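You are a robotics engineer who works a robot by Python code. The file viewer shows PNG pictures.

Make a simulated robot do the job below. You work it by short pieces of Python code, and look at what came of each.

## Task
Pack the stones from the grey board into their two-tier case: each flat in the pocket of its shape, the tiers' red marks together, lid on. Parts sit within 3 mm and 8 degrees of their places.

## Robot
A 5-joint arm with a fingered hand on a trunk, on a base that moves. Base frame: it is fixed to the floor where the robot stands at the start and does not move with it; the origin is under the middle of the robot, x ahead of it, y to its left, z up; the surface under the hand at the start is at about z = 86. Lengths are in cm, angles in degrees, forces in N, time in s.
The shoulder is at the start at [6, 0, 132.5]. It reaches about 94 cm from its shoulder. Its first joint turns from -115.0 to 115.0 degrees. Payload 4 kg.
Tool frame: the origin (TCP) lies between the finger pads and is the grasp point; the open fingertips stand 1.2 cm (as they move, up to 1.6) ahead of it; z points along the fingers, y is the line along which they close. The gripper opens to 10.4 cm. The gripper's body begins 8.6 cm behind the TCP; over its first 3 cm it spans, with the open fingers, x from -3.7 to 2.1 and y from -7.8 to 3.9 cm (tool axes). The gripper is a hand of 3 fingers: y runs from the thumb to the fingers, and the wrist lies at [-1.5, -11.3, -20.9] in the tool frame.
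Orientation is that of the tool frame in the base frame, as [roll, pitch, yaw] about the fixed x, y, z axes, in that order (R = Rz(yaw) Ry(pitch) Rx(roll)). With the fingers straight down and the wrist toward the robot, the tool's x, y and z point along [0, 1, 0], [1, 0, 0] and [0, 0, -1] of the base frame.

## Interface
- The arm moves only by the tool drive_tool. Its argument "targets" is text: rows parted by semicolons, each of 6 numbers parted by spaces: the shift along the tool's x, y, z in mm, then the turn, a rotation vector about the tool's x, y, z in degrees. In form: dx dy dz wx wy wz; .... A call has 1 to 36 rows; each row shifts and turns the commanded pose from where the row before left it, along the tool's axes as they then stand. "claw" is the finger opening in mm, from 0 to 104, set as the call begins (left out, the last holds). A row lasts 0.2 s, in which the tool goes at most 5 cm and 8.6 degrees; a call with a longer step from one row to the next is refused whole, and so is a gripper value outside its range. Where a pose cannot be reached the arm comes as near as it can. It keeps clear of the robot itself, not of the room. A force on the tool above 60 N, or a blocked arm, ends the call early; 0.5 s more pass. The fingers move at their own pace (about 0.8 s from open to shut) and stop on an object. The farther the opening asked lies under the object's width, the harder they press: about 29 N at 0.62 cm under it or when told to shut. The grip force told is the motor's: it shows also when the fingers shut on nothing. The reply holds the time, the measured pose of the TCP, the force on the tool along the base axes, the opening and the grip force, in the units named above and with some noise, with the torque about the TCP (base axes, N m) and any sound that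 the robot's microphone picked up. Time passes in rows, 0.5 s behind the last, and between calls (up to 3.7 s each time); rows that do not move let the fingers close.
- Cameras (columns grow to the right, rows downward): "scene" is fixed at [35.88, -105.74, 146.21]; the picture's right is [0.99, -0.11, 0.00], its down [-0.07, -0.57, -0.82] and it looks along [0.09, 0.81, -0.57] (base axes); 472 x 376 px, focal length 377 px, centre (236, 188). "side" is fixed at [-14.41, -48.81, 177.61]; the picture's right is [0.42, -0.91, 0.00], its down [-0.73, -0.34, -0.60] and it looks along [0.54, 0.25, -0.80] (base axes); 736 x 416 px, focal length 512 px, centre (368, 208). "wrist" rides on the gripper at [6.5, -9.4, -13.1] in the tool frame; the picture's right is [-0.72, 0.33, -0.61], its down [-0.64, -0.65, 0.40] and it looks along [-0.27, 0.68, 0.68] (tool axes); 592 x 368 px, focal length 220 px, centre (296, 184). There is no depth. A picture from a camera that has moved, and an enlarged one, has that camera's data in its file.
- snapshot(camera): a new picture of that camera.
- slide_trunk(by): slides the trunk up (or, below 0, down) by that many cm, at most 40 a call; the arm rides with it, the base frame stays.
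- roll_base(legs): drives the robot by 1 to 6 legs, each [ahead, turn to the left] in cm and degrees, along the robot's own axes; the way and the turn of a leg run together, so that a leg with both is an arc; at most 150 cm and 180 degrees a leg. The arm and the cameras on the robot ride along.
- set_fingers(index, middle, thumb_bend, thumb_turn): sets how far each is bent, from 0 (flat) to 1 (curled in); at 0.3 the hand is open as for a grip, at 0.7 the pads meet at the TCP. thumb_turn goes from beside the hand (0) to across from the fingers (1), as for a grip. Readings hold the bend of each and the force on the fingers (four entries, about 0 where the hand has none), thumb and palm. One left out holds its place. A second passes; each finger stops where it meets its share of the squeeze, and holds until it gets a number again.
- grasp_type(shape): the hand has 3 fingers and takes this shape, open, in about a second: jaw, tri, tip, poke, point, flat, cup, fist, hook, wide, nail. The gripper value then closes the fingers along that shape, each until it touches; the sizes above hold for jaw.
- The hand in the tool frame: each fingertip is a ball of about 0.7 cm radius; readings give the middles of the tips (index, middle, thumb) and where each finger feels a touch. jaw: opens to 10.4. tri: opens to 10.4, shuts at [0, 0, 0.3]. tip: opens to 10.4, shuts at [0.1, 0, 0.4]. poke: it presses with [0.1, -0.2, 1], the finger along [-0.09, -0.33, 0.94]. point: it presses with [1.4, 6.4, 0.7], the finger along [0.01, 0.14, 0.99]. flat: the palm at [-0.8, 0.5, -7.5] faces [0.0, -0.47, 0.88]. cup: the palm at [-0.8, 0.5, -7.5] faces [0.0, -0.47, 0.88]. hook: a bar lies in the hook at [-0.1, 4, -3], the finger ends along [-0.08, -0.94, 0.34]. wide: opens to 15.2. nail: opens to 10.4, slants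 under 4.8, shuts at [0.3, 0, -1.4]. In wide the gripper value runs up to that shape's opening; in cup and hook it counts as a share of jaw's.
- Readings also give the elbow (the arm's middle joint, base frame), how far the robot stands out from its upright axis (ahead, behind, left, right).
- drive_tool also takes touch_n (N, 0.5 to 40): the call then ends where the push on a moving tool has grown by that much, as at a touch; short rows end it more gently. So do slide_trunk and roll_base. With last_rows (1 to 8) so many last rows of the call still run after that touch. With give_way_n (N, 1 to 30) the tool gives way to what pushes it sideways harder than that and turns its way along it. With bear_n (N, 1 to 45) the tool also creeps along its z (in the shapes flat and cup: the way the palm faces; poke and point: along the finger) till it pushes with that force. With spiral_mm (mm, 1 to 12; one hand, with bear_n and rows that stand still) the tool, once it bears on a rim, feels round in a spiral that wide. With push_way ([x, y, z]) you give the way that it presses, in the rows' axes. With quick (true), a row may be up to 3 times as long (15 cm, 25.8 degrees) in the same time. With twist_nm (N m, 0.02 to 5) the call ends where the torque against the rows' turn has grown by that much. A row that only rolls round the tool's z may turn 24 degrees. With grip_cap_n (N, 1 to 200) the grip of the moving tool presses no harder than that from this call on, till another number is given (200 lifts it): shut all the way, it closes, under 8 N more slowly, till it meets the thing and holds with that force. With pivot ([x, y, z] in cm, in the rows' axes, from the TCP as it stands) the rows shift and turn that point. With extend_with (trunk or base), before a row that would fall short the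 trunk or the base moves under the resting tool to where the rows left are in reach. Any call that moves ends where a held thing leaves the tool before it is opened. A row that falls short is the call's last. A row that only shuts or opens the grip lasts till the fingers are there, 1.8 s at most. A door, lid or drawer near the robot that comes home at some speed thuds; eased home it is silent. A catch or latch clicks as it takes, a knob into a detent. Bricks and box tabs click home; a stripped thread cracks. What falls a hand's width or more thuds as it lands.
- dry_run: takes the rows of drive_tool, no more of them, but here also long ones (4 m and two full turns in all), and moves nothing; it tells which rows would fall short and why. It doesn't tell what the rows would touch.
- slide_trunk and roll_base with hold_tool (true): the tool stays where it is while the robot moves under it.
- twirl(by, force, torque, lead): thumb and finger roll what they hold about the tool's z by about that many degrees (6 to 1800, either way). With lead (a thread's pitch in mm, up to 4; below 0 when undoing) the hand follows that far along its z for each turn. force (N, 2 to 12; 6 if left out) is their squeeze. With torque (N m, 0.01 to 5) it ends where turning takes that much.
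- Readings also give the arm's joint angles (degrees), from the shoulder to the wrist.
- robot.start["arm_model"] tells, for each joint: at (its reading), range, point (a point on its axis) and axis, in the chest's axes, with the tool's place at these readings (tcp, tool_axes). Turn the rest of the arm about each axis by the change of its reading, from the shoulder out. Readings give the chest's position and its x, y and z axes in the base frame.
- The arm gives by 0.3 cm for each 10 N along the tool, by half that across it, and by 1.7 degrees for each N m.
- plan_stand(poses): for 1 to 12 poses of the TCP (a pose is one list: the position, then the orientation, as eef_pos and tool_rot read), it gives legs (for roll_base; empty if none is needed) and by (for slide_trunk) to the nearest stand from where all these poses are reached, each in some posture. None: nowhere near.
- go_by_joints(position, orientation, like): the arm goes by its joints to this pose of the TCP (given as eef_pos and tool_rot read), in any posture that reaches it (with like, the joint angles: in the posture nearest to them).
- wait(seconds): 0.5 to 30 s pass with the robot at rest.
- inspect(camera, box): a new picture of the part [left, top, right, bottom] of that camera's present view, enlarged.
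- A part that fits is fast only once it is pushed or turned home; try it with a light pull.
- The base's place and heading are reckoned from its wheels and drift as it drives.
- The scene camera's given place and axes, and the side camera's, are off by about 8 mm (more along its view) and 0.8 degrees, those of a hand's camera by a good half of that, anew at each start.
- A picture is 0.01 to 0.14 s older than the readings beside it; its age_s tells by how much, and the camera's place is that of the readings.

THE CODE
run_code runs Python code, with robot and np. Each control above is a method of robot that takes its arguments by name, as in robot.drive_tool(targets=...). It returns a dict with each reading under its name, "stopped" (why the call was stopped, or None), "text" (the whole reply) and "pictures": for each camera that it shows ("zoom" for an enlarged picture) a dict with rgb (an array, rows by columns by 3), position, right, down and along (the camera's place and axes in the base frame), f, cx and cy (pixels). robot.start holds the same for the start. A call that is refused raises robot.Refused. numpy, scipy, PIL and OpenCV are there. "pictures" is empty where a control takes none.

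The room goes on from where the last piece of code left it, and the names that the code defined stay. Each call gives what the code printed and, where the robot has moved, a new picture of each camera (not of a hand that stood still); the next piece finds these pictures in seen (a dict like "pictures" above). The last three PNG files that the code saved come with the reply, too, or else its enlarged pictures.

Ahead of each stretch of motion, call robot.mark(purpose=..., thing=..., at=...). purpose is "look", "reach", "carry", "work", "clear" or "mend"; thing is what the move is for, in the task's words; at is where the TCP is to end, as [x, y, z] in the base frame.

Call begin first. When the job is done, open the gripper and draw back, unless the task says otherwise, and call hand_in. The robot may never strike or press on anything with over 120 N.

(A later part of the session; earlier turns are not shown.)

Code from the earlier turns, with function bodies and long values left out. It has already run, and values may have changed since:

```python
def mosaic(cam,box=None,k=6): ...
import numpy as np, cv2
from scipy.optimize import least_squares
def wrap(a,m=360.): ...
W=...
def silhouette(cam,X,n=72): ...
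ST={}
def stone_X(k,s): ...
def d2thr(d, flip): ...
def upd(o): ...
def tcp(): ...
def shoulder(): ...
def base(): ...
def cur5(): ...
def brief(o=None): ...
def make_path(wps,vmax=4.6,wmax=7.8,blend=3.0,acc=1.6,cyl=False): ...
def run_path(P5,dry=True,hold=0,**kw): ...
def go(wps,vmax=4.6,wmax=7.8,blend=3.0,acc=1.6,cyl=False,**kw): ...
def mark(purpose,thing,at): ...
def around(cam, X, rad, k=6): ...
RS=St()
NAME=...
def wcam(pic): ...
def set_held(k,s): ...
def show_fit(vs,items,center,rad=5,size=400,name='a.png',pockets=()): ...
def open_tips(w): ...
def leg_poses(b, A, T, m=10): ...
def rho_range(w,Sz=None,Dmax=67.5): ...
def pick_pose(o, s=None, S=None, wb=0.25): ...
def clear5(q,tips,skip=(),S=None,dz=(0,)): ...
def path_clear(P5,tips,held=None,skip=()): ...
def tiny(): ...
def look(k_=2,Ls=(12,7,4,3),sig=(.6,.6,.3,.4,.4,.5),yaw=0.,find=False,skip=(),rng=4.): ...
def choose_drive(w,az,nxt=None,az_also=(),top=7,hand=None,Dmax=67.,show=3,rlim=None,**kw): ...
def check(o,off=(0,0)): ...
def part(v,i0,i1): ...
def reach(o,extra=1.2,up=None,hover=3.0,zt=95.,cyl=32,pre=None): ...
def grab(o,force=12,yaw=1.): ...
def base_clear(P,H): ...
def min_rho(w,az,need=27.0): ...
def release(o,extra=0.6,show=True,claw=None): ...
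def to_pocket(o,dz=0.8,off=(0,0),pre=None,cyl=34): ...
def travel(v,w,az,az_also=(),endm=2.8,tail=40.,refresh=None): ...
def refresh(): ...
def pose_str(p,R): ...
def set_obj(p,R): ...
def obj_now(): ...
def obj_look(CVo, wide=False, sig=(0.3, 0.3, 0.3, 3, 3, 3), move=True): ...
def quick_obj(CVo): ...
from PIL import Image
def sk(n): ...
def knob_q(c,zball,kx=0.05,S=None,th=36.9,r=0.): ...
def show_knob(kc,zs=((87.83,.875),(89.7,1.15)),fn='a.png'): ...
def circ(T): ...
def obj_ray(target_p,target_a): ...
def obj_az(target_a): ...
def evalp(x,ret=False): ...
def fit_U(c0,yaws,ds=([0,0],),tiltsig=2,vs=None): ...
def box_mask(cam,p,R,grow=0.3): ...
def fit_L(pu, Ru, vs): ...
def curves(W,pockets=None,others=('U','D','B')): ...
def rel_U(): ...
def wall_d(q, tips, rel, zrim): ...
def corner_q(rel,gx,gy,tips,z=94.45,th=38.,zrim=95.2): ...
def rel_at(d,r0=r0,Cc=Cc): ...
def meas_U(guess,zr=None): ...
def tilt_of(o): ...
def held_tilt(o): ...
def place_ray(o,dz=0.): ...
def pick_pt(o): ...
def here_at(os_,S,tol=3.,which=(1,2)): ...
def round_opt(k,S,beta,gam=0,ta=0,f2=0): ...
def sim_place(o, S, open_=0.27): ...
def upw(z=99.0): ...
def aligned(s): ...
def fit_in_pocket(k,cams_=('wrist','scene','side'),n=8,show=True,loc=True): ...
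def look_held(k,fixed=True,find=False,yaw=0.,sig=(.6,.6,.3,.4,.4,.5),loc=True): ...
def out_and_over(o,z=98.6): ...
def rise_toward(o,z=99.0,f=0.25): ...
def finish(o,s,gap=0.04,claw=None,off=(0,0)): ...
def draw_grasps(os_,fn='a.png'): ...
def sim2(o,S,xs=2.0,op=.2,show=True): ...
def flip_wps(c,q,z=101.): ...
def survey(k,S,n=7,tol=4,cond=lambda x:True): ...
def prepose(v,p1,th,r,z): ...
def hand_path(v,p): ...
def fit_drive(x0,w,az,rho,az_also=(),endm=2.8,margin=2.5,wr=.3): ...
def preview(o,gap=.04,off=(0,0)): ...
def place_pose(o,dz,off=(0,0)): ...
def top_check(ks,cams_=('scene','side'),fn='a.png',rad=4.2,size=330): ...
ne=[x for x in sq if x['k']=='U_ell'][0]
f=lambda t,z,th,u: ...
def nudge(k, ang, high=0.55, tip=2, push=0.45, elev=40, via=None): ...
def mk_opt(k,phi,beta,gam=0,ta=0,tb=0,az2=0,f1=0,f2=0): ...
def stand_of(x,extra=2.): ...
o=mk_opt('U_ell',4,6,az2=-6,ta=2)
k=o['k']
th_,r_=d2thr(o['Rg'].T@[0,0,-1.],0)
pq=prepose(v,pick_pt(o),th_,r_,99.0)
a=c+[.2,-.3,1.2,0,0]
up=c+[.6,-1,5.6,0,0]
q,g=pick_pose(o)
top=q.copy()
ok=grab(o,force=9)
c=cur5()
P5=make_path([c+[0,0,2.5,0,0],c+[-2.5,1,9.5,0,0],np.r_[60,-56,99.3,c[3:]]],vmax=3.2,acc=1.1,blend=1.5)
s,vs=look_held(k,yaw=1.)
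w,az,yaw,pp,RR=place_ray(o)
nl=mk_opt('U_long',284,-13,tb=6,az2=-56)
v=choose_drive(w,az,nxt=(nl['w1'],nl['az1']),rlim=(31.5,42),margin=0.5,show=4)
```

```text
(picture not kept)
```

```python
tiny()
P,H=leg_poses(base(),v['legs'][None,:,0],v['legs'][None,:,1],20); cl=base_clear(P,H)[0]; print(cl.round(1))
assert cl[4:].min()>2.5
mark('carry',NAME[k],pp)
travel(v,w,az,refresh=refresh); print(shoulder(),RS.fixed); preview(o); tiny()
```

```text
[ 3.2  5.9  9.1 12.7 13.7 10.8  7.7  4.4  1.1  1.9  3.2  3.2  0.9  2.4  3.7  4.7  5.4  4.9  4.   2.8]
Traceback (most recent call last):
  File "code186", line 3, in <module>
    assert cl[4:].min()>2.5
           ^^^^^^^^^^^^^^^^
AssertionError
at 474 s; pictures: z.png
```

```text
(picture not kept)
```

```python
tiny()
def fit_drive(x0,w,az,rho,az_also=(),endm=2.8,margin=2.5,wr=.3,skip=3):
    b=base(); u=np.array([np.cos(np.radians(az)),np.sin(np.radians(az))]); x0=np.array(x0,float)
    def f(x):
        L=x.reshape(-1,2); P,H=leg_poses(b,L[None,:,0],L[None,:,1],24); h=np.radians(H[0,-1]); d=w[:2]-P[0,-1]-6*np.array([np.cos(h),np.sin(h)]); c=base_clear(P,H)[0]
        need=np.minimum(np.linspace(min(margin,c[0]),min(margin,c[0])+12,len(c)),margin); need=np.minimum(need,np.linspace(endm+12,endm,len(c)))
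        return np.r_[(d[0]*u[1]-d[1]*u[0])*2,(d@u-rho)*wr,4*np.maximum(0,need-c),[max(0,abs(wrap(H[0,-1]-a))-104) for a in (az,)+tuple(az_also)],np.sqrt(np.abs(L)*[1,.6]+1).ravel()*.25]
    so=least_squares(f,x0.ravel()); L=so.x.reshape(-1,2); v=part(dict(legs=L),0,len(L)); v['rho']=rho+so.fun[1]/wr
    print('legs',L.round(1).tolist(),'end',v['end'].round(1),'miss %.1f rho %.1f minclear %.1f'%(so.fun[0]/2,v['rho'],v['minclear'])); return v
v=fit_drive([[90,-56],[40,-38]],w,az,33.5,margin=4.5,endm=3.2,wr=1.)
P,H=leg_poses(base(),v['legs'][None,:,0],v['legs'][None,:,1],12); cl=base_clear(P,H)[0]; print(cl.round(1),hand_path(v,cur5()))
if cl[3:].min()>2.8 and 31<v['rho']<40:
    mark('carry',NAME[k],pp)
    travel(v,w,az,refresh=refresh); print(shoulder(),RS.fixed); preview(o)
tiny()
```

```text
legs [[83.0, -47.6], [48.1, -53.0]] end [ -8.1 -22.3  59.7] miss -0.0 rho 33.5 minclear 2.3
[ 3.4  6.4  9.8 13.7 12.2  8.9  5.5  4.5  6.7  5.5  4.5  6.7  7.8  8.8  9.7 10.4 11.1 11.3 10.7  9.9  9.1  8.1  7.1  6. ] [[60.0, -56.0], [51.0, -45.0], [48.0, -32.0], [54.0, -39.0], [56.0, -47.0]]
odo [-11.1 -67.8 109.7] planned [-11.3 -68.6 112.6] t 478.5 stop None
coarse [-0.25  0.75] 0.0 score 266 med 105 n 397
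base [-11.7 -67.5 112.2] clear 7.2 
held [ 47.53 -31.62  98.5 ] a 29.5 tilt [-0.4 -1.6] [(28, 0.96)] slip [ 0.07  0.03 -0.01] [ 0.  -0.   0.7]
last leg [ 46.4 -53.3] miss 0.0 drho 0.0 minclear 6.2
odo [ -8.6 -22.9  57.6] planned [ -8.3 -22.8  58.9] t 481.9 stop None
coarse [-0.5  1. ] 0.0 score 55 med 15 n 79
base [ -8.3 -22.8  58.9] clear 6.2 NOT FIXED
[ -5.16 -17.71 120.13] False
final [ 38.6 -20.7  92.8  34.5  -8.3] err [ 0. -0.  0.] tilt [-0.  2.] bottom -0.28..-0.12 {'wallU': 0.45} walls [11.72  0.45 28.15  1.79] tips [ 2.7   2.8  -3.03]
at 482 s; pictures: scene, wrist, side, z.png
```

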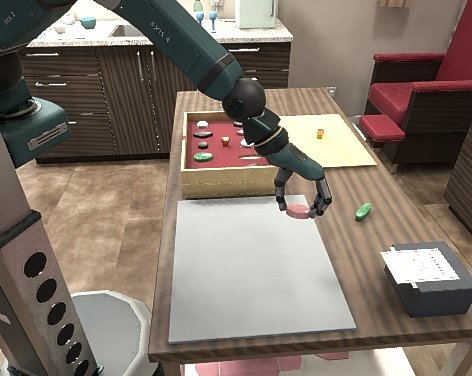

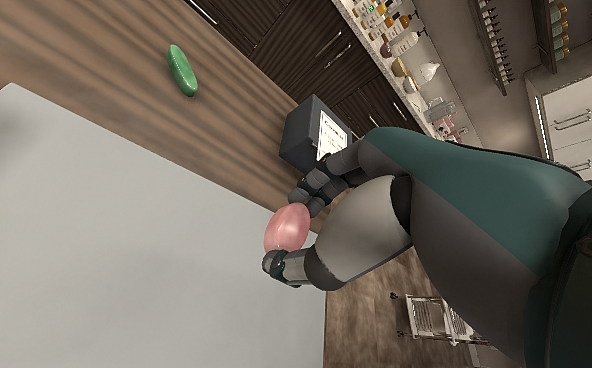

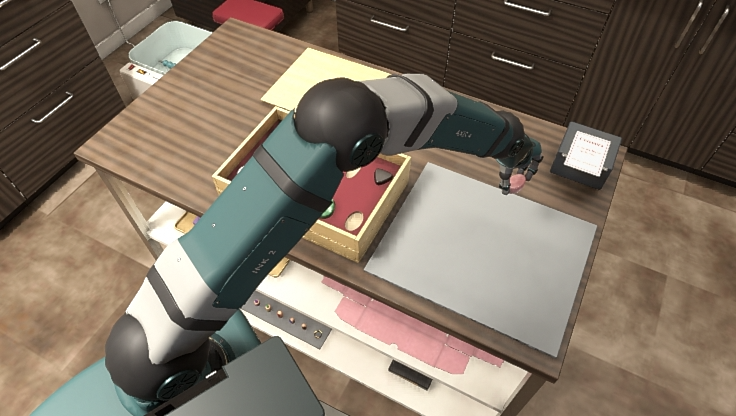

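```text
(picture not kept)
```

```python
tiny()
s=to_pocket(o,dz=0.9,cyl=30); print(aligned(s)); preview(o); tiny()
```

```text
high [ 38.6 -20.7  97.7  34.5  -8.3] {}
t 484.5 stop: None | tcp [ 38.43 -20.86  97.63] th,r [34.4 -8.9] yaw_y 1.7 F [-0.4, -0.4, -0.6] w 4.14 grip 8.7 ff [5.6, 3.7, 0.0, 0.0, 8.1, 0.1] base [ -8.3 -22.8  58.9] Sz 120.0
coarse [-0.25  0.75] 0.0 score 197 med 66 n 428
base [ -8.5 -22.2  59. ] clear 6.5 
held [ 38.17 -20.2   96.98] a -1.8 tilt [-0.2  2.1] [(28, 1.0)] slip [-0.03  0.02 -0.  ] [-0.  -0.  -0.1]
hover [ 38.6 -20.7  93.9  34.5  -9. ] err [-0.4  0.  -0. ] path {'wallU': 0.85} in {'wallU': 0.44} depth 0.18
t 486.0 stop: None | tcp [ 38.58 -20.51  93.84] th,r [34.5 -8.9] yaw_y 1.4 F [1.0, -0.7, -0.4] w 4.14 grip 9.1 ff [5.6, 3.7, 0.0, 0.0, 8.1, 0.0] base [ -8.5 -22.2  59. ] Sz 120.0
held [ 38.65 -20.75  93.17] a -3.5 tilt [0.9 2.5] [(28, 1.0), (37, 0.81), (29, 0.93)] slip [-0.05  0.08  0.07] [0.6 1.1 1.1]
to pocket [-0.09 -0.03] yaw 1.1
True
final [ 38.5 -20.6  92.8  35.1 -10.2] err [-0.1  0.  -0. ] tilt [-0.2  2. ] bottom -0.35..-0.19 {'wallU': 0.32} walls [11.85  0.32 27.88  1.92] tips [ 2.7   2.8  -3.03]
at 486 s; pictures: scene, wrist, side, a.png, z.png
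```

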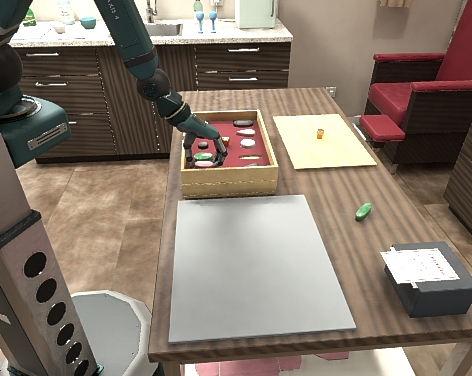

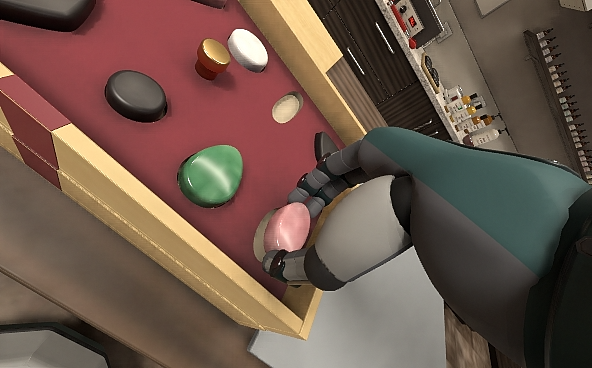

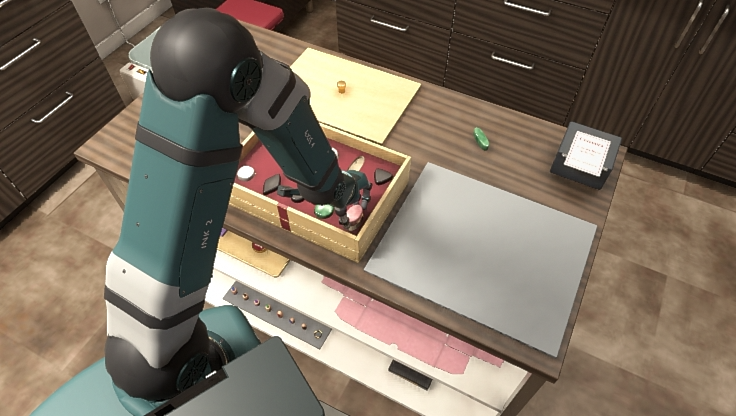

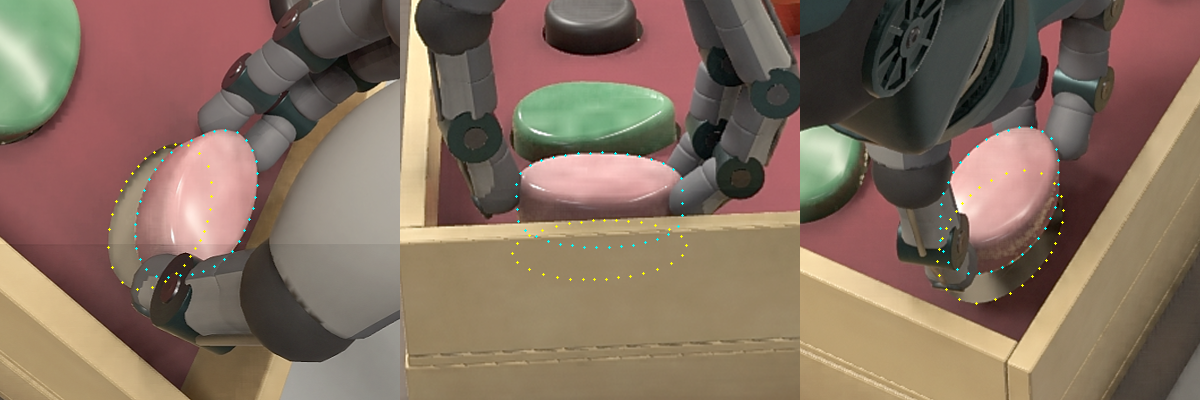

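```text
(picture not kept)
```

```python
tiny()
if finish(o,s,claw=50,off=(0.03,0)):
    top_check([o['k']],cams_=('wrist','scene','side'),fn='d.png')
tiny()
```

```text
insert [-0.05 -0.01 -1.15  0.56 -1.29] err [-0.1  0.  -0. ] depth 0.35 {'wallU': 0.35}
t 487.0 stop: None | tcp [ 38.67 -20.58  93.25] th,r [35.4 -9.7] yaw_y 2.1 F [0.0, -0.2, 2.8] w 4.13 grip 9.3 ff [9.4, 3.7, 0.1, 0.0, 8.5, 0.0] base [ -8.6 -22.3  59. ] Sz 120.0
reached dz 0.43 dF [-1.   0.5  3.2]
SHORT
at 487 s; pictures: scene, wrist, side, z.png
```

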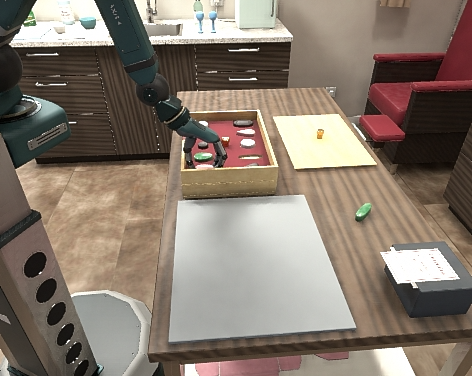

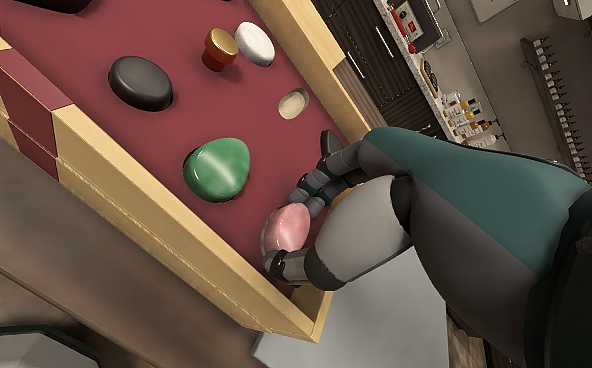

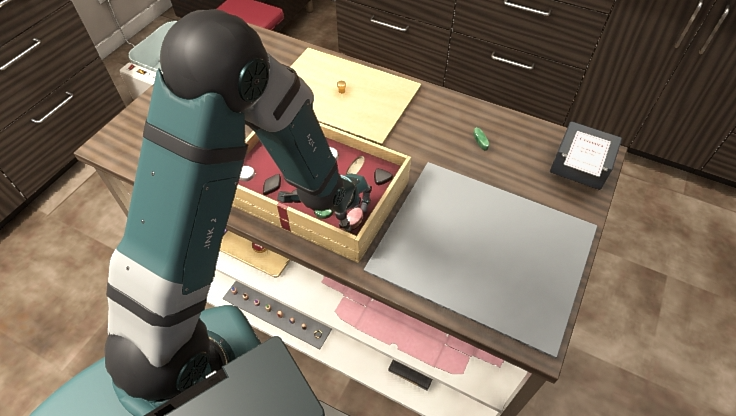

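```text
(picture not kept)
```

```python
tiny()
s=check(o); p,R=tcp(); print(p,(p+RS.tips@R.T).round(2),RS.o['touch'],stone_X(k,s)[:,2].min()-W['Uin']); tiny()
```

```text
held [ 38.64 -20.8   92.11] a -3.0 tilt [1.9 1.3] [(27, 0.96), (26, 1.0), (29, 1.0)] slip [-0.01 -0.03  0.04] [-0.3  1.7  0.3]
to pocket [-0.08  0.03] yaw 0.6
[ 38.57 -20.62  92.94] [[ 41.23 -20.    92.35]
 [ 41.25 -21.66  92.6 ]
 [ 35.52 -20.59  92.71]] [[0.58, 2.47, 0.73], [-0.76, 2.42, 0.33], [-0.01, -2.33, 0.26]] -0.2533342407217418
at 487 s; pictures: a.png, z.png
```

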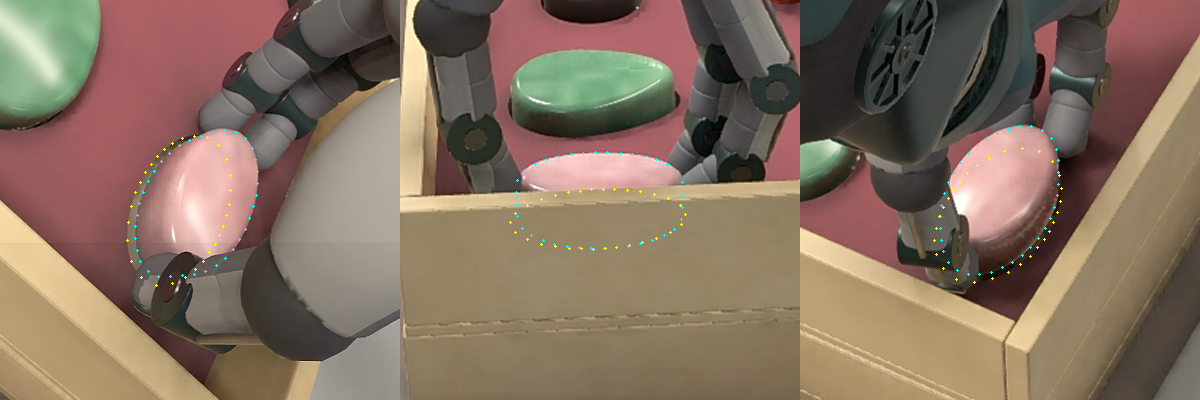

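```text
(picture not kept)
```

```python
tiny()
release(o,claw=50); top_check([o['k']],cams_=('wrist','scene','side'),fn='d.png'); tiny()
```

```text
t 488.1 stop: None | tcp [ 38.32 -20.56  92.81] th,r [35.4 -9.7] yaw_y 2.2 F [-1.7, -1.1, 4.0] w 4.87 grip 0.0 ff [4.5, 0.1, 0.0, 0.0, 0.0, 0.0] base [ -8.7 -22.3  59. ] Sz 119.9
[[0.64, 2.94, 0.38], [-1.09, 3.11, 0.27], [-0.08, -3.38, 0.29]]
at 488 s; pictures: scene, wrist, side, a.png, d.png, z.png
```

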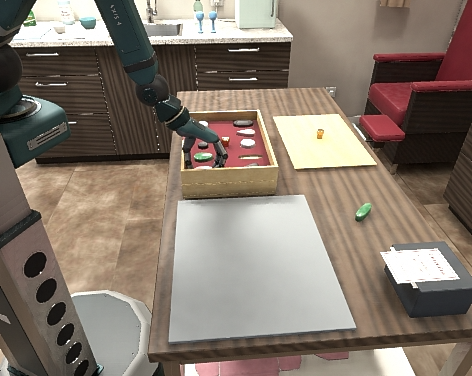

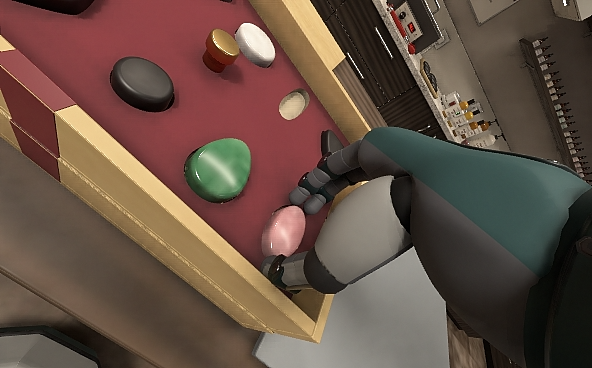

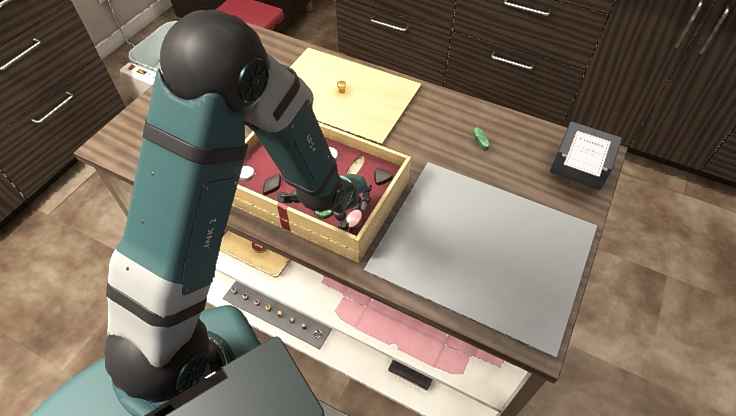

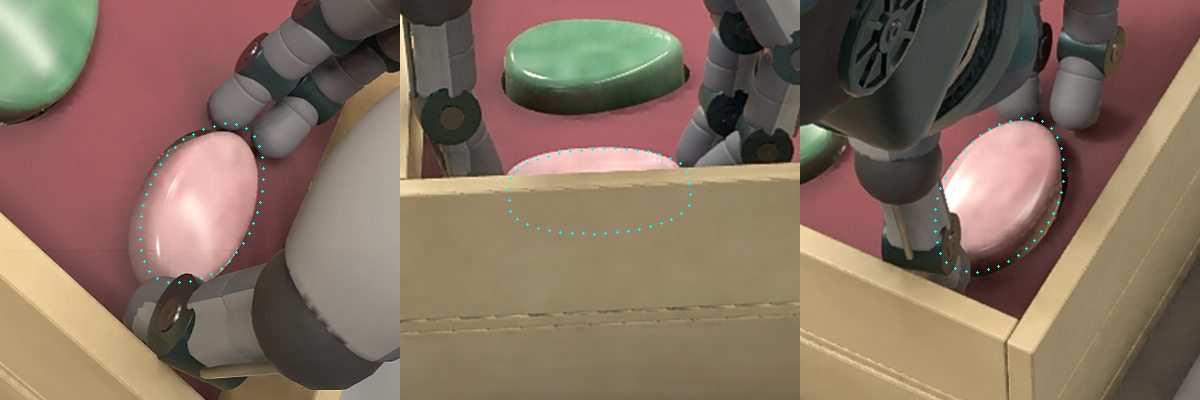

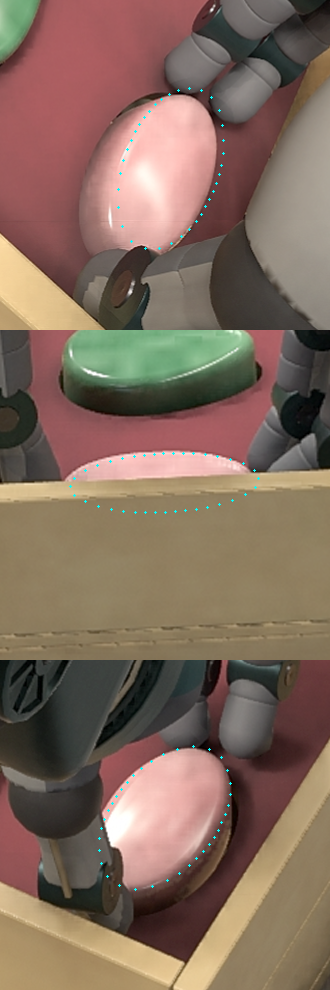

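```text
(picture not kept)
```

```python
tiny()
s=fit_in_pocket('U_ell',cams_=('wrist','side'),n=6,show=False)
top_check(['U_ell'],cams_=('wrist','side'),fn='d.png',size=450)
o=mk_opt('U_long',284,-13,tb=6,az2=-56); k=o['k']; print(o['az1'],min_rho(o['w1'],o['az1']),rho_range(o['w1']))
v=choose_drive(o['w1'],o['az1'],nxt=(np.array([46.,-4,112]),-56.),Dmax=67.5,show=4)
v1=fit_drive([[6,-50]],o['w1'],o['az1'],66.,wr=1.,endm=2.5)
v2=fit_drive([[5,0],[3,-50]],o['w1'],o['az1'],66.,wr=1.,endm=2.5)
tiny()
```

```text
U_ell off [-0.1   0.01  0.01] yaw 0.2 tilt [-1.1 -0.8] [(13, 1.0), (16, 1.0)] [29, 27, 25, 27, 28, 28]
-17.214603384673268 63.5 (np.float64(28.301675020324062), np.float64(66.3650942513482))
36 536 [[5.0, -28.0]] [ -5. -19.  31.] rho 66.4 of 66.4
37 537 [[5.0, -29.0]] [ -5. -19.  30.] rho 66.2 of 66.4
41 541 [[7.0, -44.0]] [ -3. -18.  15.] rho 63.5 of 66.4
62 562 [[8.0, -42.0], [1.0, -17.0]] [ -1. -17.  -0.] rho 61.5 of 66.4
legs [[5.0, -31.1]] end [ -4.9 -18.9  27.9] miss 0.0 rho 66.1 minclear 6.3
legs [[0.0, -0.0], [5.1, -31.1]] end [ -4.9 -18.9  27.9] miss 0.0 rho 66.1 minclear 6.3
at 488 s; pictures: d.png, z.png
```

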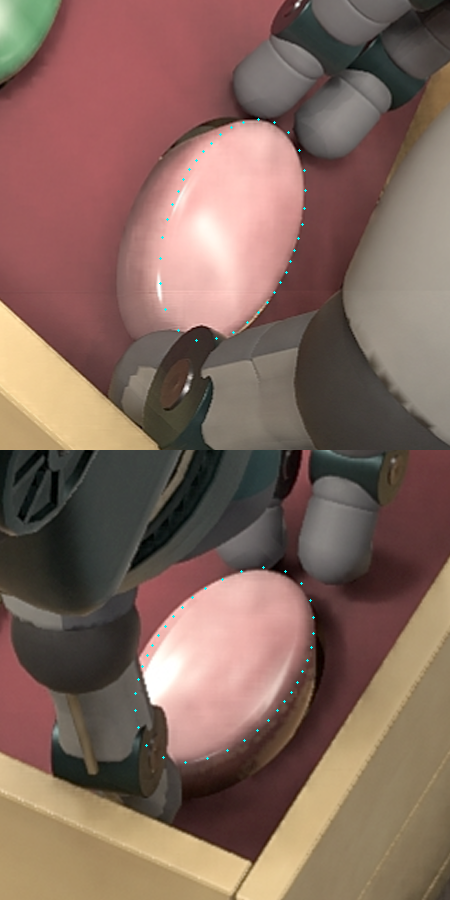

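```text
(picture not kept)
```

```python
tiny()
v=fit_drive([[6,-36]],o['w1'],o['az1'],64.8,wr=1.,endm=2.5)
th_,r_=d2thr(o['Rg'].T@[0,0,-1.],0); pq=prepose(v,pick_pt(o)-[1.5,-.5,0],th_,r_,98.5); c=cur5(); print(pq)
a=c+[.15,0,1.3,0,0]; up=c+[1.0,.5,5.8,0,0]
mark('clear',NAME['U_ell'],up[:3]); go([a,up],vmax=2.4,acc=1.2,blend=.6)
mark('reach',NAME[k],pick_pt(o))
P5=make_path([pq],vmax=4.8); print(path_clear(P5,RS.tips)); run_path(P5,claw=36); RS.claw=36; brief(); top_check(['U_ell'],cams_=('side',),fn='d.png',size=450)
travel(v,o['w1'],o['az1']); print(shoulder(),RS.fixed); sim2(o,shoulder()); tiny()
```

```text
legs [[5.9, -38.2]] end [ -4.  -18.6  20.9] miss 0.0 rho 64.9 minclear 5.5
hand path [[65.0, 12.0], [74.0, -11.0], [75.0, -36.0]]
[64.59 12.48 98.5  38.91 20.99]
{}
t 492.4 stop: None | tcp [64.53 12.51 98.63] th,r [38.5 20.7] yaw_y 4.6 F [0.9, 0.4, 0.6] w 3.69 grip 0.0 ff [0.0, 0.0, 0.0, 0.0, 0.0, 0.0] base [ -8.5 -22.3  59. ] Sz 119.8
odo [ -3.9 -18.6  19.1] planned [ -4.  -18.6  20.9] t 495.0 stop None
coarse [-0.25 -0.5 ] 0.0 score 43 med 11 n 69
base [ -4.  -18.6  20.9] clear 5.5 NOT FIXED
[  1.56 -16.47 120.05] False
U_long phi284 b-13 g0 t0,6 q14 th,r 39,21 D66 q6 16 {} | az -55 S2 [ 6. 46.] th,r 38,29 err [ 3.2 -4.2  0.2] D63 q6 15 bottom -0.27..0.20 {'U_tri': 0.95} {'U_tri': 0.85}
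at 495 s; pictures: scene, wrist, side, d.png, z.png
```

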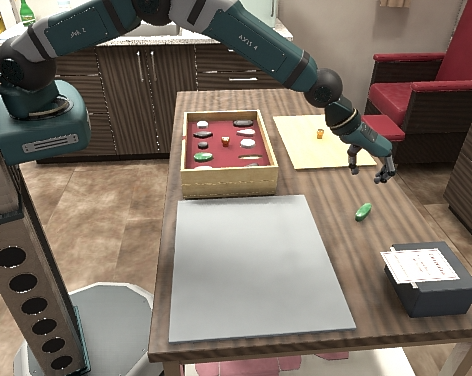

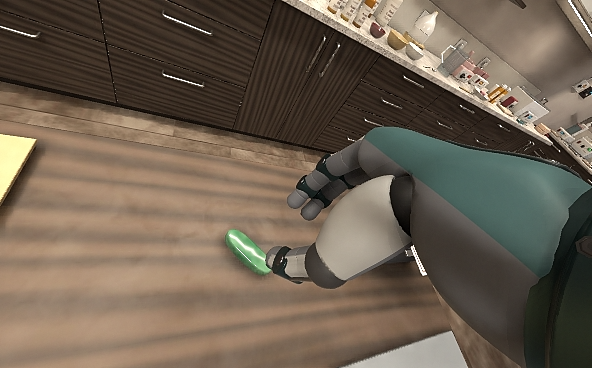

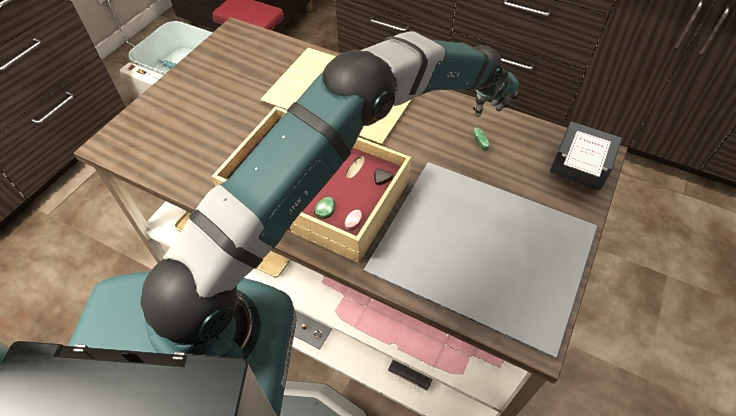

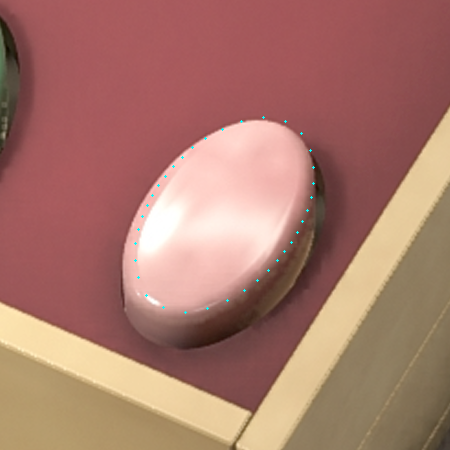

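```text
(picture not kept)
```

```python
tiny()
cz,inl=look(find=True,yaw=0.,sig=(1,1,.15,.3,.3,.6)); print(inl,RS.locn,RS.locsd)
reach(o,extra=1.3,zt=93.)
cz,inl=look(yaw=0.,sig=(.6,.6,.15,.3,.3,.5)); print(inl,RS.locn,RS.locsd,tcp()[0].round(2))
def show_tips(c0,rad=5.,fn='a.png',size=500,ks=()):
    p,R=tcp(); ims=[]
    for cam in (wcam(mosaic('wrist',[200,140,395,330],k=3)),around('side',c0,rad+.5),around('scene',c0,rad+.5)):
        uv=cam.proj(c0); sc=rad*cam.f/((c0-cam.p)@cam.R[:,2]); M=np.array([[size/(2*sc),0,size/2-uv[0]*size/(2*sc)],[0,size/(2*sc),size/2-uv[1]*size/(2*sc)]])
        im=cv2.warpAffine(cam.rgb,M,(size,size),flags=cv2.INTER_CUBIC); im=np.clip((im/255.)**.75*255,0,255).astype(np.uint8)
        for T in RS.tips:
            X=p+R@T; P=cam.proj(X); cv2.circle(im,tuple((M@[P[0],P[1],1]).round().astype(int)),int(.72*cam.f/((X-cam.p)@cam.R[:,2])*size/(2*sc)),(255,0,255),1)
        for kk in ks:
            for P in silhouette(cam,stone_X(kk,ST[kk]),40)[0]: cv2.circle(im,tuple((M@[P[0],P[1],1]).round().astype(int)),1,(0,255,255),-1)
        ims.append(im)
    Image.fromarray(np.hstack(ims)).save(fn)
show_tips(ST[k]['p']+[0,0,2],ks=[k]); tiny()
```

```text
coarse [-0.25 -0.5 ] 0.0 score 43 med 11 n 69
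1.0 66 0.06
pick [ 76.5 -36.9  87.7  39.   21.4] phi 284 beta -13.3 gam 0.0 q 14 w 2.29 z [1.35 0.96 1.29] clear {} path {} D 66.2
t 496.5 stop: None | tcp [ 76.34 -36.7   90.66] th,r [38.8 21.4] yaw_y -33.6 F [0.6, 0.4, -0.3] w 3.69 grip 0.0 ff [0.1, 0.0, 0.0, 0.0, 0.1, 0.1] base [ -4.3 -19.1  20.9] Sz 119.9
1.0 32 0.12 [ 76.36 -36.83  90.56]
at 496 s; pictures: scene, wrist, side, a.png, z.png
```

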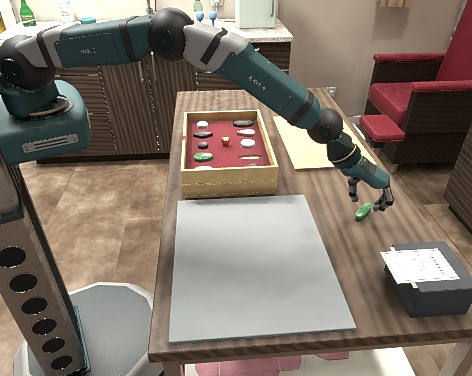

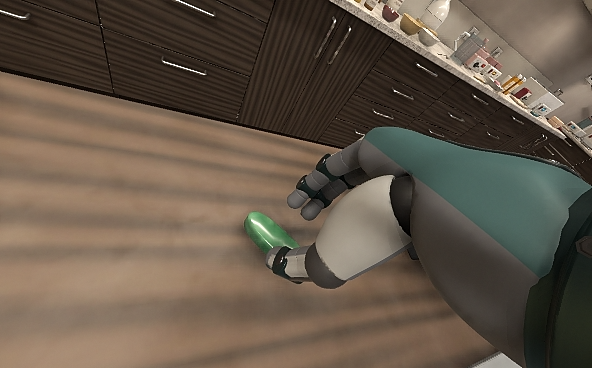

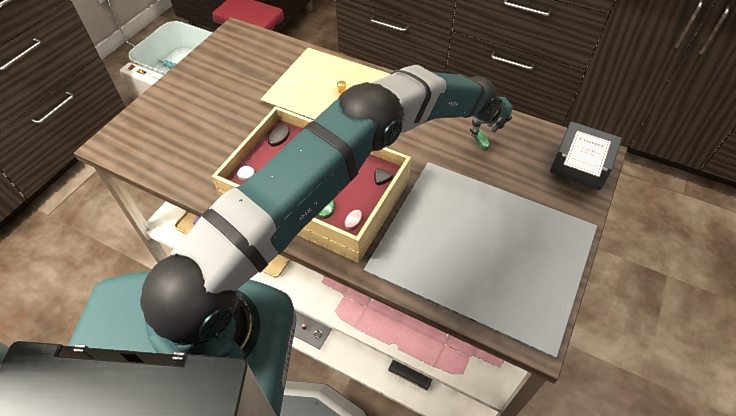

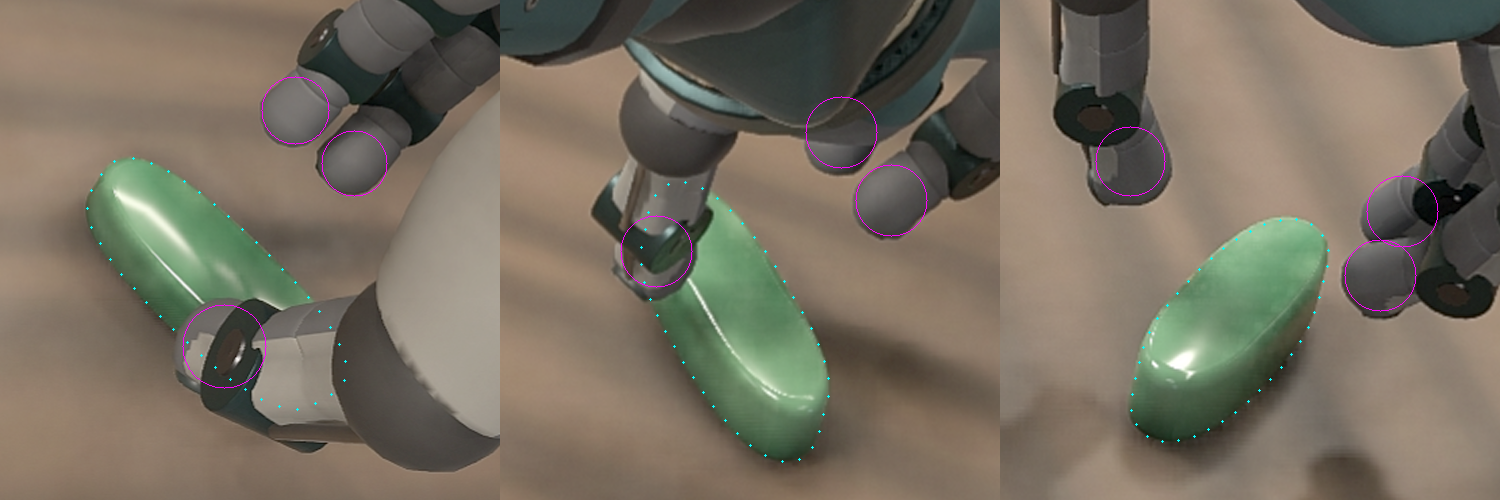

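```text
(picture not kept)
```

```python
tiny()
q,g=pick_pose(o); RS.g=g; c=cur5(); q[2]+=0.08; mid=q.copy(); mid[2]=c[2]-1.0; print((q-c).round(2),clear5(q,RS.tips,dz=(0,.7,1.4)))
r=go([mid,q],vmax=1.3,acc=0.7,blend=0.6); brief(); assert max(r['finger forces'])<3
r=upd(robot.drive_tool(targets='0 0 0 0 0 0; 0 0 0 0 0 0; 0 0 0 0 0 0',claw=0,grip_cap_n=8)); RS.claw=0; brief(); print(RS.tips.tolist(),r.get('touch'))
set_held(k,ST[k]); s0=ST[k]; s,vs=look_held(k,loc=False); print('moved',(s['p']-s0['p']).round(2),'turned %.1f'%wrap(s['a']-s0['a'])); show_fit(vs,[(k,s)],s['p'],rad=6)
for tb in (4,8,12): w,az,yaw,pp,RR=place_ray(dict(o,tb=tb)); print(tb,az,min_rho(w,az))
tiny()
```

```text
[ 0.09 -0.04 -2.81  0.22  0.14] {'U_long': 0.62}
t 497.5 stop: None | tcp [ 76.53 -36.96  87.57] th,r [39.3 21.5] yaw_y -33.8 F [-0.1, 0.6, -0.2] w 3.69 grip 0.0 ff [0.1, 0.0, 0.0, 0.0, 0.1, 0.1] base [ -4.3 -19.2  20.9] Sz 119.9
t 499.2 stop: None | tcp [ 76.52 -36.97  87.61] th,r [39.3 21.5] yaw_y -33.8 F [0.0, -0.6, -0.7] w 1.87 grip 7.9 ff [4.4, 2.2, 0.0, 0.0, 6.5, 0.0] base [ -4.3 -19.2  20.9] Sz 119.9
[[0.63, 1.49, 0.35], [-1.11, 1.18, 0.39], [-0.01, -1.97, 0.25]] [[0.67, 1.02, 0.41], [-0.95, 0.68, 0.34], [-0.1, -1.35, 0.23]]
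held [ 76.35 -36.75  86.93] a 44.4 tilt [1.5 0.9] [(28, 0.86), (50, 0.98), (26, 1.0)] slip [ 0.01 -0.08  0.02] [ 2.   0.8 -1.8]
moved [-0.06  0.06 -0.02] turned 2.2
4 -60.45084628039288 71.0
8 -56.418476646548726 63.5
12 -52.7217939114734 56.5
at 499 s; pictures: scene, wrist, side, a.png, z.png
```

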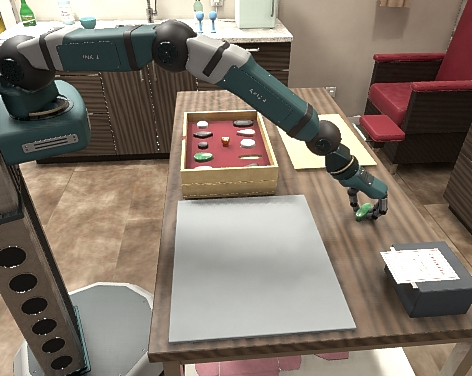

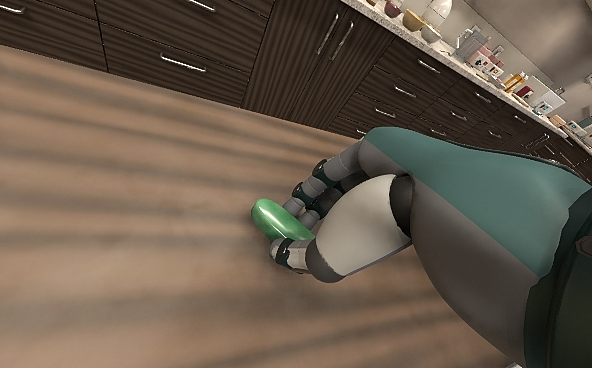

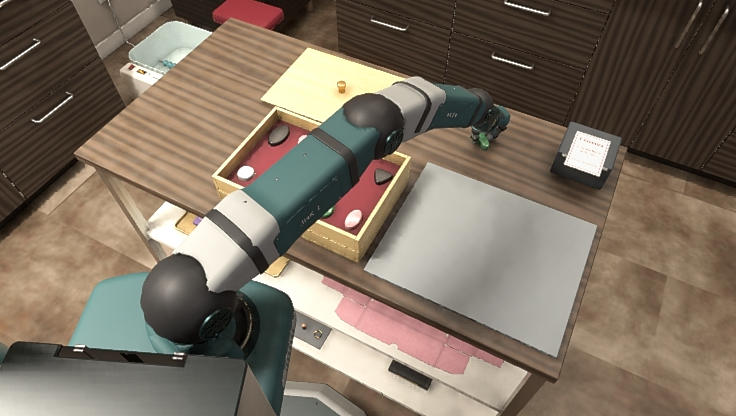

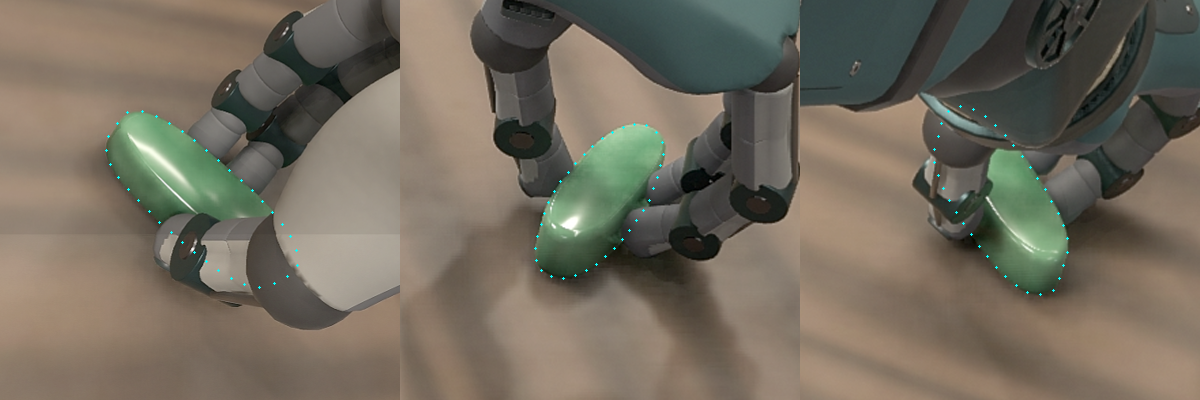

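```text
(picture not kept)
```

```python
tiny()
o=dict(o,tb=7.5); w,az,yaw,pp,RR=place_ray(o); print(az,min_rho(w,az),rho_range(w),w)
v=choose_drive(w,az,Dmax=67.8,show=4); print(hand_path(v,np.array([68.,-32])),hand_path(v,np.array([55.,-60])))
th_,r_=d2thr(RR.T@[0,0,-1.],0); print(th_,r_,prepose(v,pp,th_,r_,99.5))
```

```text
-56.904471062808256 64.5 (np.float64(28.872427565264775), np.float64(66.93475348518808)) [ 41.27  -4.4  111.3 ]
167 167 [[-4.0, 72.0], [48.0, -3.0], [22.0, -45.0]] [ 2. 46. 44.] rho 64.7 of 67.2
168 168 [[-4.0, 73.0], [47.0, -4.0], [24.0, -44.0]] [ 1. 46. 45.] rho 65.3 of 67.2
178 178 [[-7.0, 77.0], [60.0, -18.0], [13.0, -50.0]] [ 2. 45. 29.] rho 63.1 of 67.2
190 190 [[-8.0, 80.0], [65.0, -25.0], [11.0, -61.0]] [ 2. 46. 15.] rho 62.2 of 67.2
[[68.0, -32.0], [60.0, 12.0], [29.0, 42.0], [30.0, 66.0], [32.0, 89.0], [55.0, 80.0], [73.0, 62.0]] [[55.0, -60.0], [66.0, -19.0], [51.0, 21.0], [52.0, 44.0], [53.0, 66.0], [66.0, 51.0], [72.0, 31.0]]
hand path [[18.0, -94.0], [57.0, -68.0], [72.0, -24.0], [72.0, -2.0], [71.0, 20.0], [65.0, 0.0], [52.0, -15.0]]
43.1629003786052 30.367127759241416 [ 18.36 -94.47  99.5   43.16  30.37]
at 499 s; pictures: z.png
```

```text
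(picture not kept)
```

```python
tiny()
mark('carry',NAME[k],pp)
c=cur5(); e=np.r_[50,-60,99.5,c[3:]]
P5=make_path([c+[0,0,2.5,0,0],c+[-4,-2,11.5,0,0],e],vmax=4.2,acc=1.2,blend=2.5); print(path_clear(P5,RS.tips,RS.held)); run_path(P5); brief()
s,vs=look_held(k,loc=False); show_fit(vs,[(k,s)],s['p'],rad=6)
cz,inl=look(yaw=1.); print(inl,RS.locn,RS.locsd,base())
for tb in (4,8,12,16): w_,az_,yaw,pp,RR=place_ray(dict(o,tb=tb)); print(tb,az_,min_rho(w_,az_))
tiny()
```

```text
{}
t 502.5 stop: None | tcp [ 50.01 -60.05  99.74] th,r [39.1 21.5] yaw_y -60.8 F [-0.3, 0.0, -0.4] w 1.65 grip 8.2 ff [4.7, 2.7, 0.0, 0.1, 7.4, 0.0] base [ -4.3 -19.2  20.9] Sz 119.9
held [ 49.87 -59.78  99.2 ] a 19.4 tilt [1.  1.3] [(27, 1.0), (26, 0.85), (3, 0.33)] slip [-0.05 -0.04 -0.15] [ 0.2 -1.1 -2.2]
1.0 28 0.28 [ -3.95 -18.41  20.55]
4 -61.15824465632187 99
8 -57.19359684053751 65.0
12 -53.57472385172778 57.5
16 -50.30343342283419 52.0
at 503 s; pictures: scene, wrist, side, a.png, z.png
```

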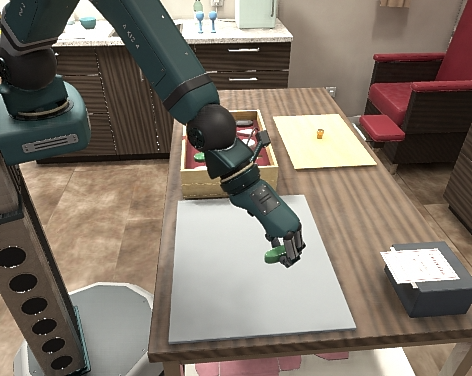

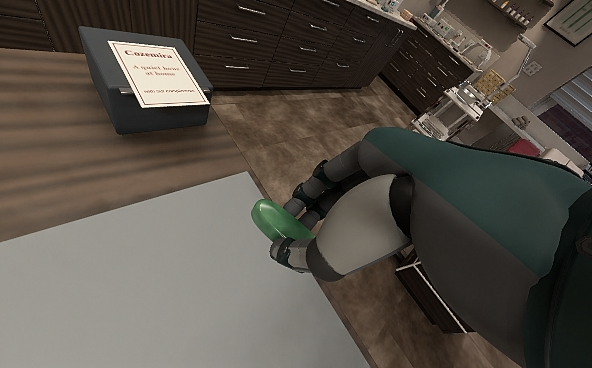

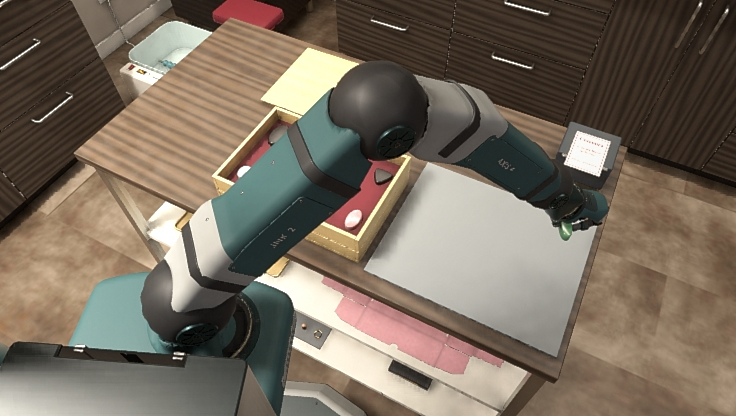

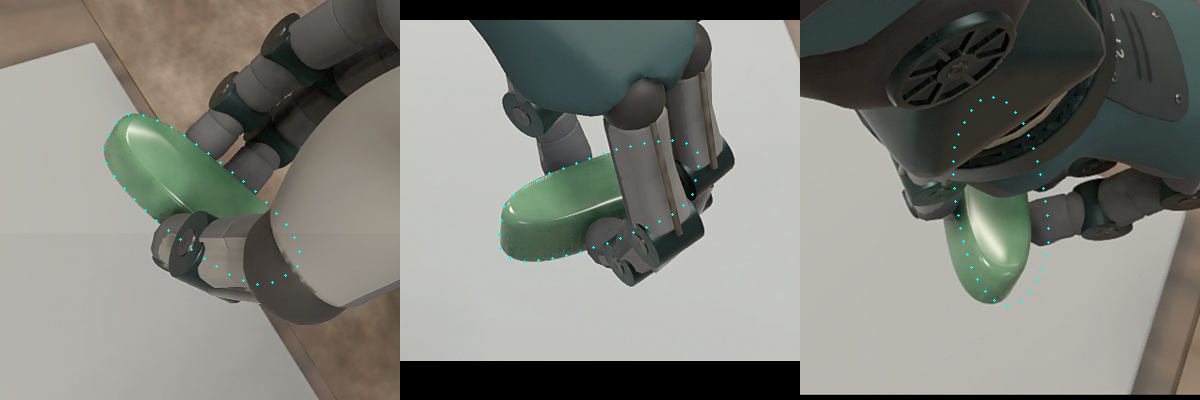

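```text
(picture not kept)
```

```python
tiny()
o=dict(o,tb=8.5); w,az,yaw,pp,RR=place_ray(o); print(az)
v=fit_drive([[-4,72],[48,-3],[22,-45]],w,az,65.,margin=3.8,endm=3.3,wr=1.)
P,H=leg_poses(base(),v['legs'][None,:,0],v['legs'][None,:,1],8); cl=base_clear(P,H)[0]; print(cl.round(1),hand_path(v,cur5()))
assert cl.min()>3 and v['rho']<66.5
mark('carry',NAME[k],pp)
travel(v,w,az); print(shoulder(),RS.fixed); look_held(k,fixed=False,loc=False); preview(o); tiny()
```

```text
-56.722154740354284
legs [[-6.4, 68.4], [53.4, -0.0], [18.1, -46.7]] end [ 0.9 46.1 42.2] miss -0.0 rho 65.0 minclear 3.3
[6.1 6.8 6.9 5.3 4.2 3.8 4.  4.5 4.7 4.8 5.  5.1 5.3 5.4 5.6 5.7 5.4 4.8 4.4 4.  3.9 3.8 3.9 3.3] [[50.0, -60.0], [61.0, -24.0], [51.0, 12.0], [51.0, 38.0], [52.0, 65.0], [63.0, 48.0], [66.0, 28.0]]
odo [-0.7 47.1 42.2] planned [ 0.9 46.1 42.2] t 510.8 stop None
coarse [-1.25 -1.  ] 0.0 score 41 med 14 n 110
base [ 0.9 46.1 42.2] clear 3.3 NOT FIXED
[  5.31  50.1  119.98] False
held [66.14 28.08 98.93] a 41.0 tilt [0.5 1.4] [(29, 1.0)] slip [0.04 0.01 0.01] [ 0.1  0.  -0.1]
final [ 51.7 -14.9  93.   39.8  32.9] err [ 4.3 -6.   0.2] tilt [ 4.4 -6. ] bottom -0.14..0.53 {'U_tri': 1.0} walls [ 3.32 13.04 18.99  4.08] tips [ 1.43  1.18 -1.93]
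at 511 s; pictures: scene, wrist, side, z.png
```

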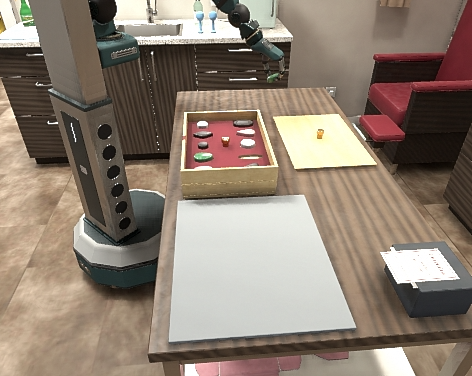

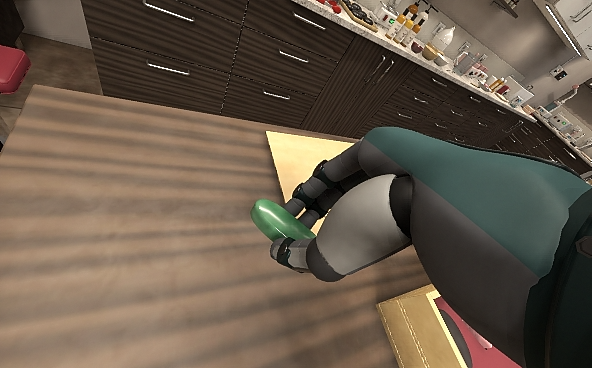

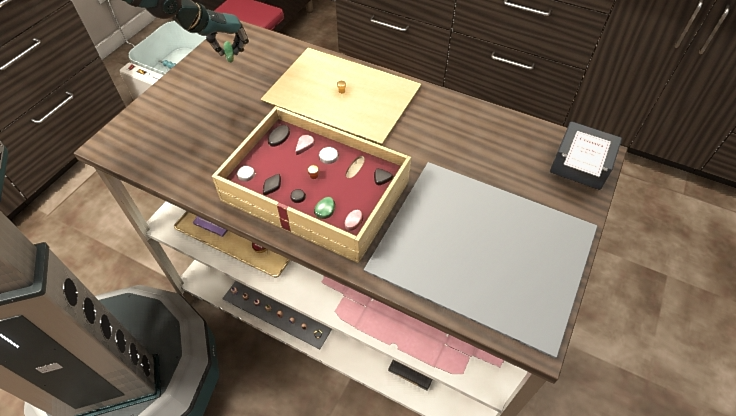

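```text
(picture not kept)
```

```python
tiny()
s=to_pocket(o,dz=1.0); print(aligned(s),shoulder()); preview(o); tiny()
```

```text
high [ 51.7 -14.9  97.5  39.8  32.9] {}
t 514.1 stop: None | tcp [ 52.08 -14.89  97.5 ] th,r [39.6 33. ] yaw_y -82.3 F [0.0, -1.2, -0.8] w 1.73 grip 8.0 ff [3.8, 3.1, 0.0, 0.0, 6.8, 0.0] base [ 0.9 46.1 42.2] Sz 119.9
coarse [ 0.   -0.25] -0.75 score 156 med 45 n 270
base [ 1.6 46.3 41.7] clear 2.6 
held [ 52.32 -14.76  97.11] a -2.2 tilt [ 4.5 -6. ] [(29, 1.0)] slip [ 0.04 -0.01  0.01] [ 0.1  0.1 -0.3]
hover [ 51.7 -14.9  93.8  39.8  32.6] err [ 4.2 -5.9  0.2] path {} in {'U_tri': 1.04} depth 0.12
t 515.4 stop: None | tcp [ 51.55 -14.91  93.94] th,r [39.5 32.7] yaw_y -83.0 F [-0.5, -0.3, -0.1] w 1.73 grip 8.3 ff [4.1, 2.8, 0.1, 0.1, 6.9, 0.0] base [ 1.6 46.3 41.7] Sz 119.9
[82, 82, 82, 82, 66, 60, 59, 46]
held [ 51.75 -14.8   93.11] a -2.5 tilt [ 4.3 -7.2] [(29, 1.0), (41, 0.85), (27, 0.67)] slip [-0.05  0.17  0.26] [-0.3  1.4  0.1]
to pocket [0.13 0.26] yaw 0.1
False [  6.13  50.23 120.07]
final [ 51.6 -14.8  92.9  38.9  32.3] err [ 4.8 -6.7  0.3] tilt [ 4.8 -6.6] bottom -0.53..0.22 {'U_tri': 1.1} walls [ 3.41 13.08 18.91  4.19] tips [ 1.43  1.18 -1.93]
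at 515 s; pictures: scene, wrist, side, a.png, z.png
```

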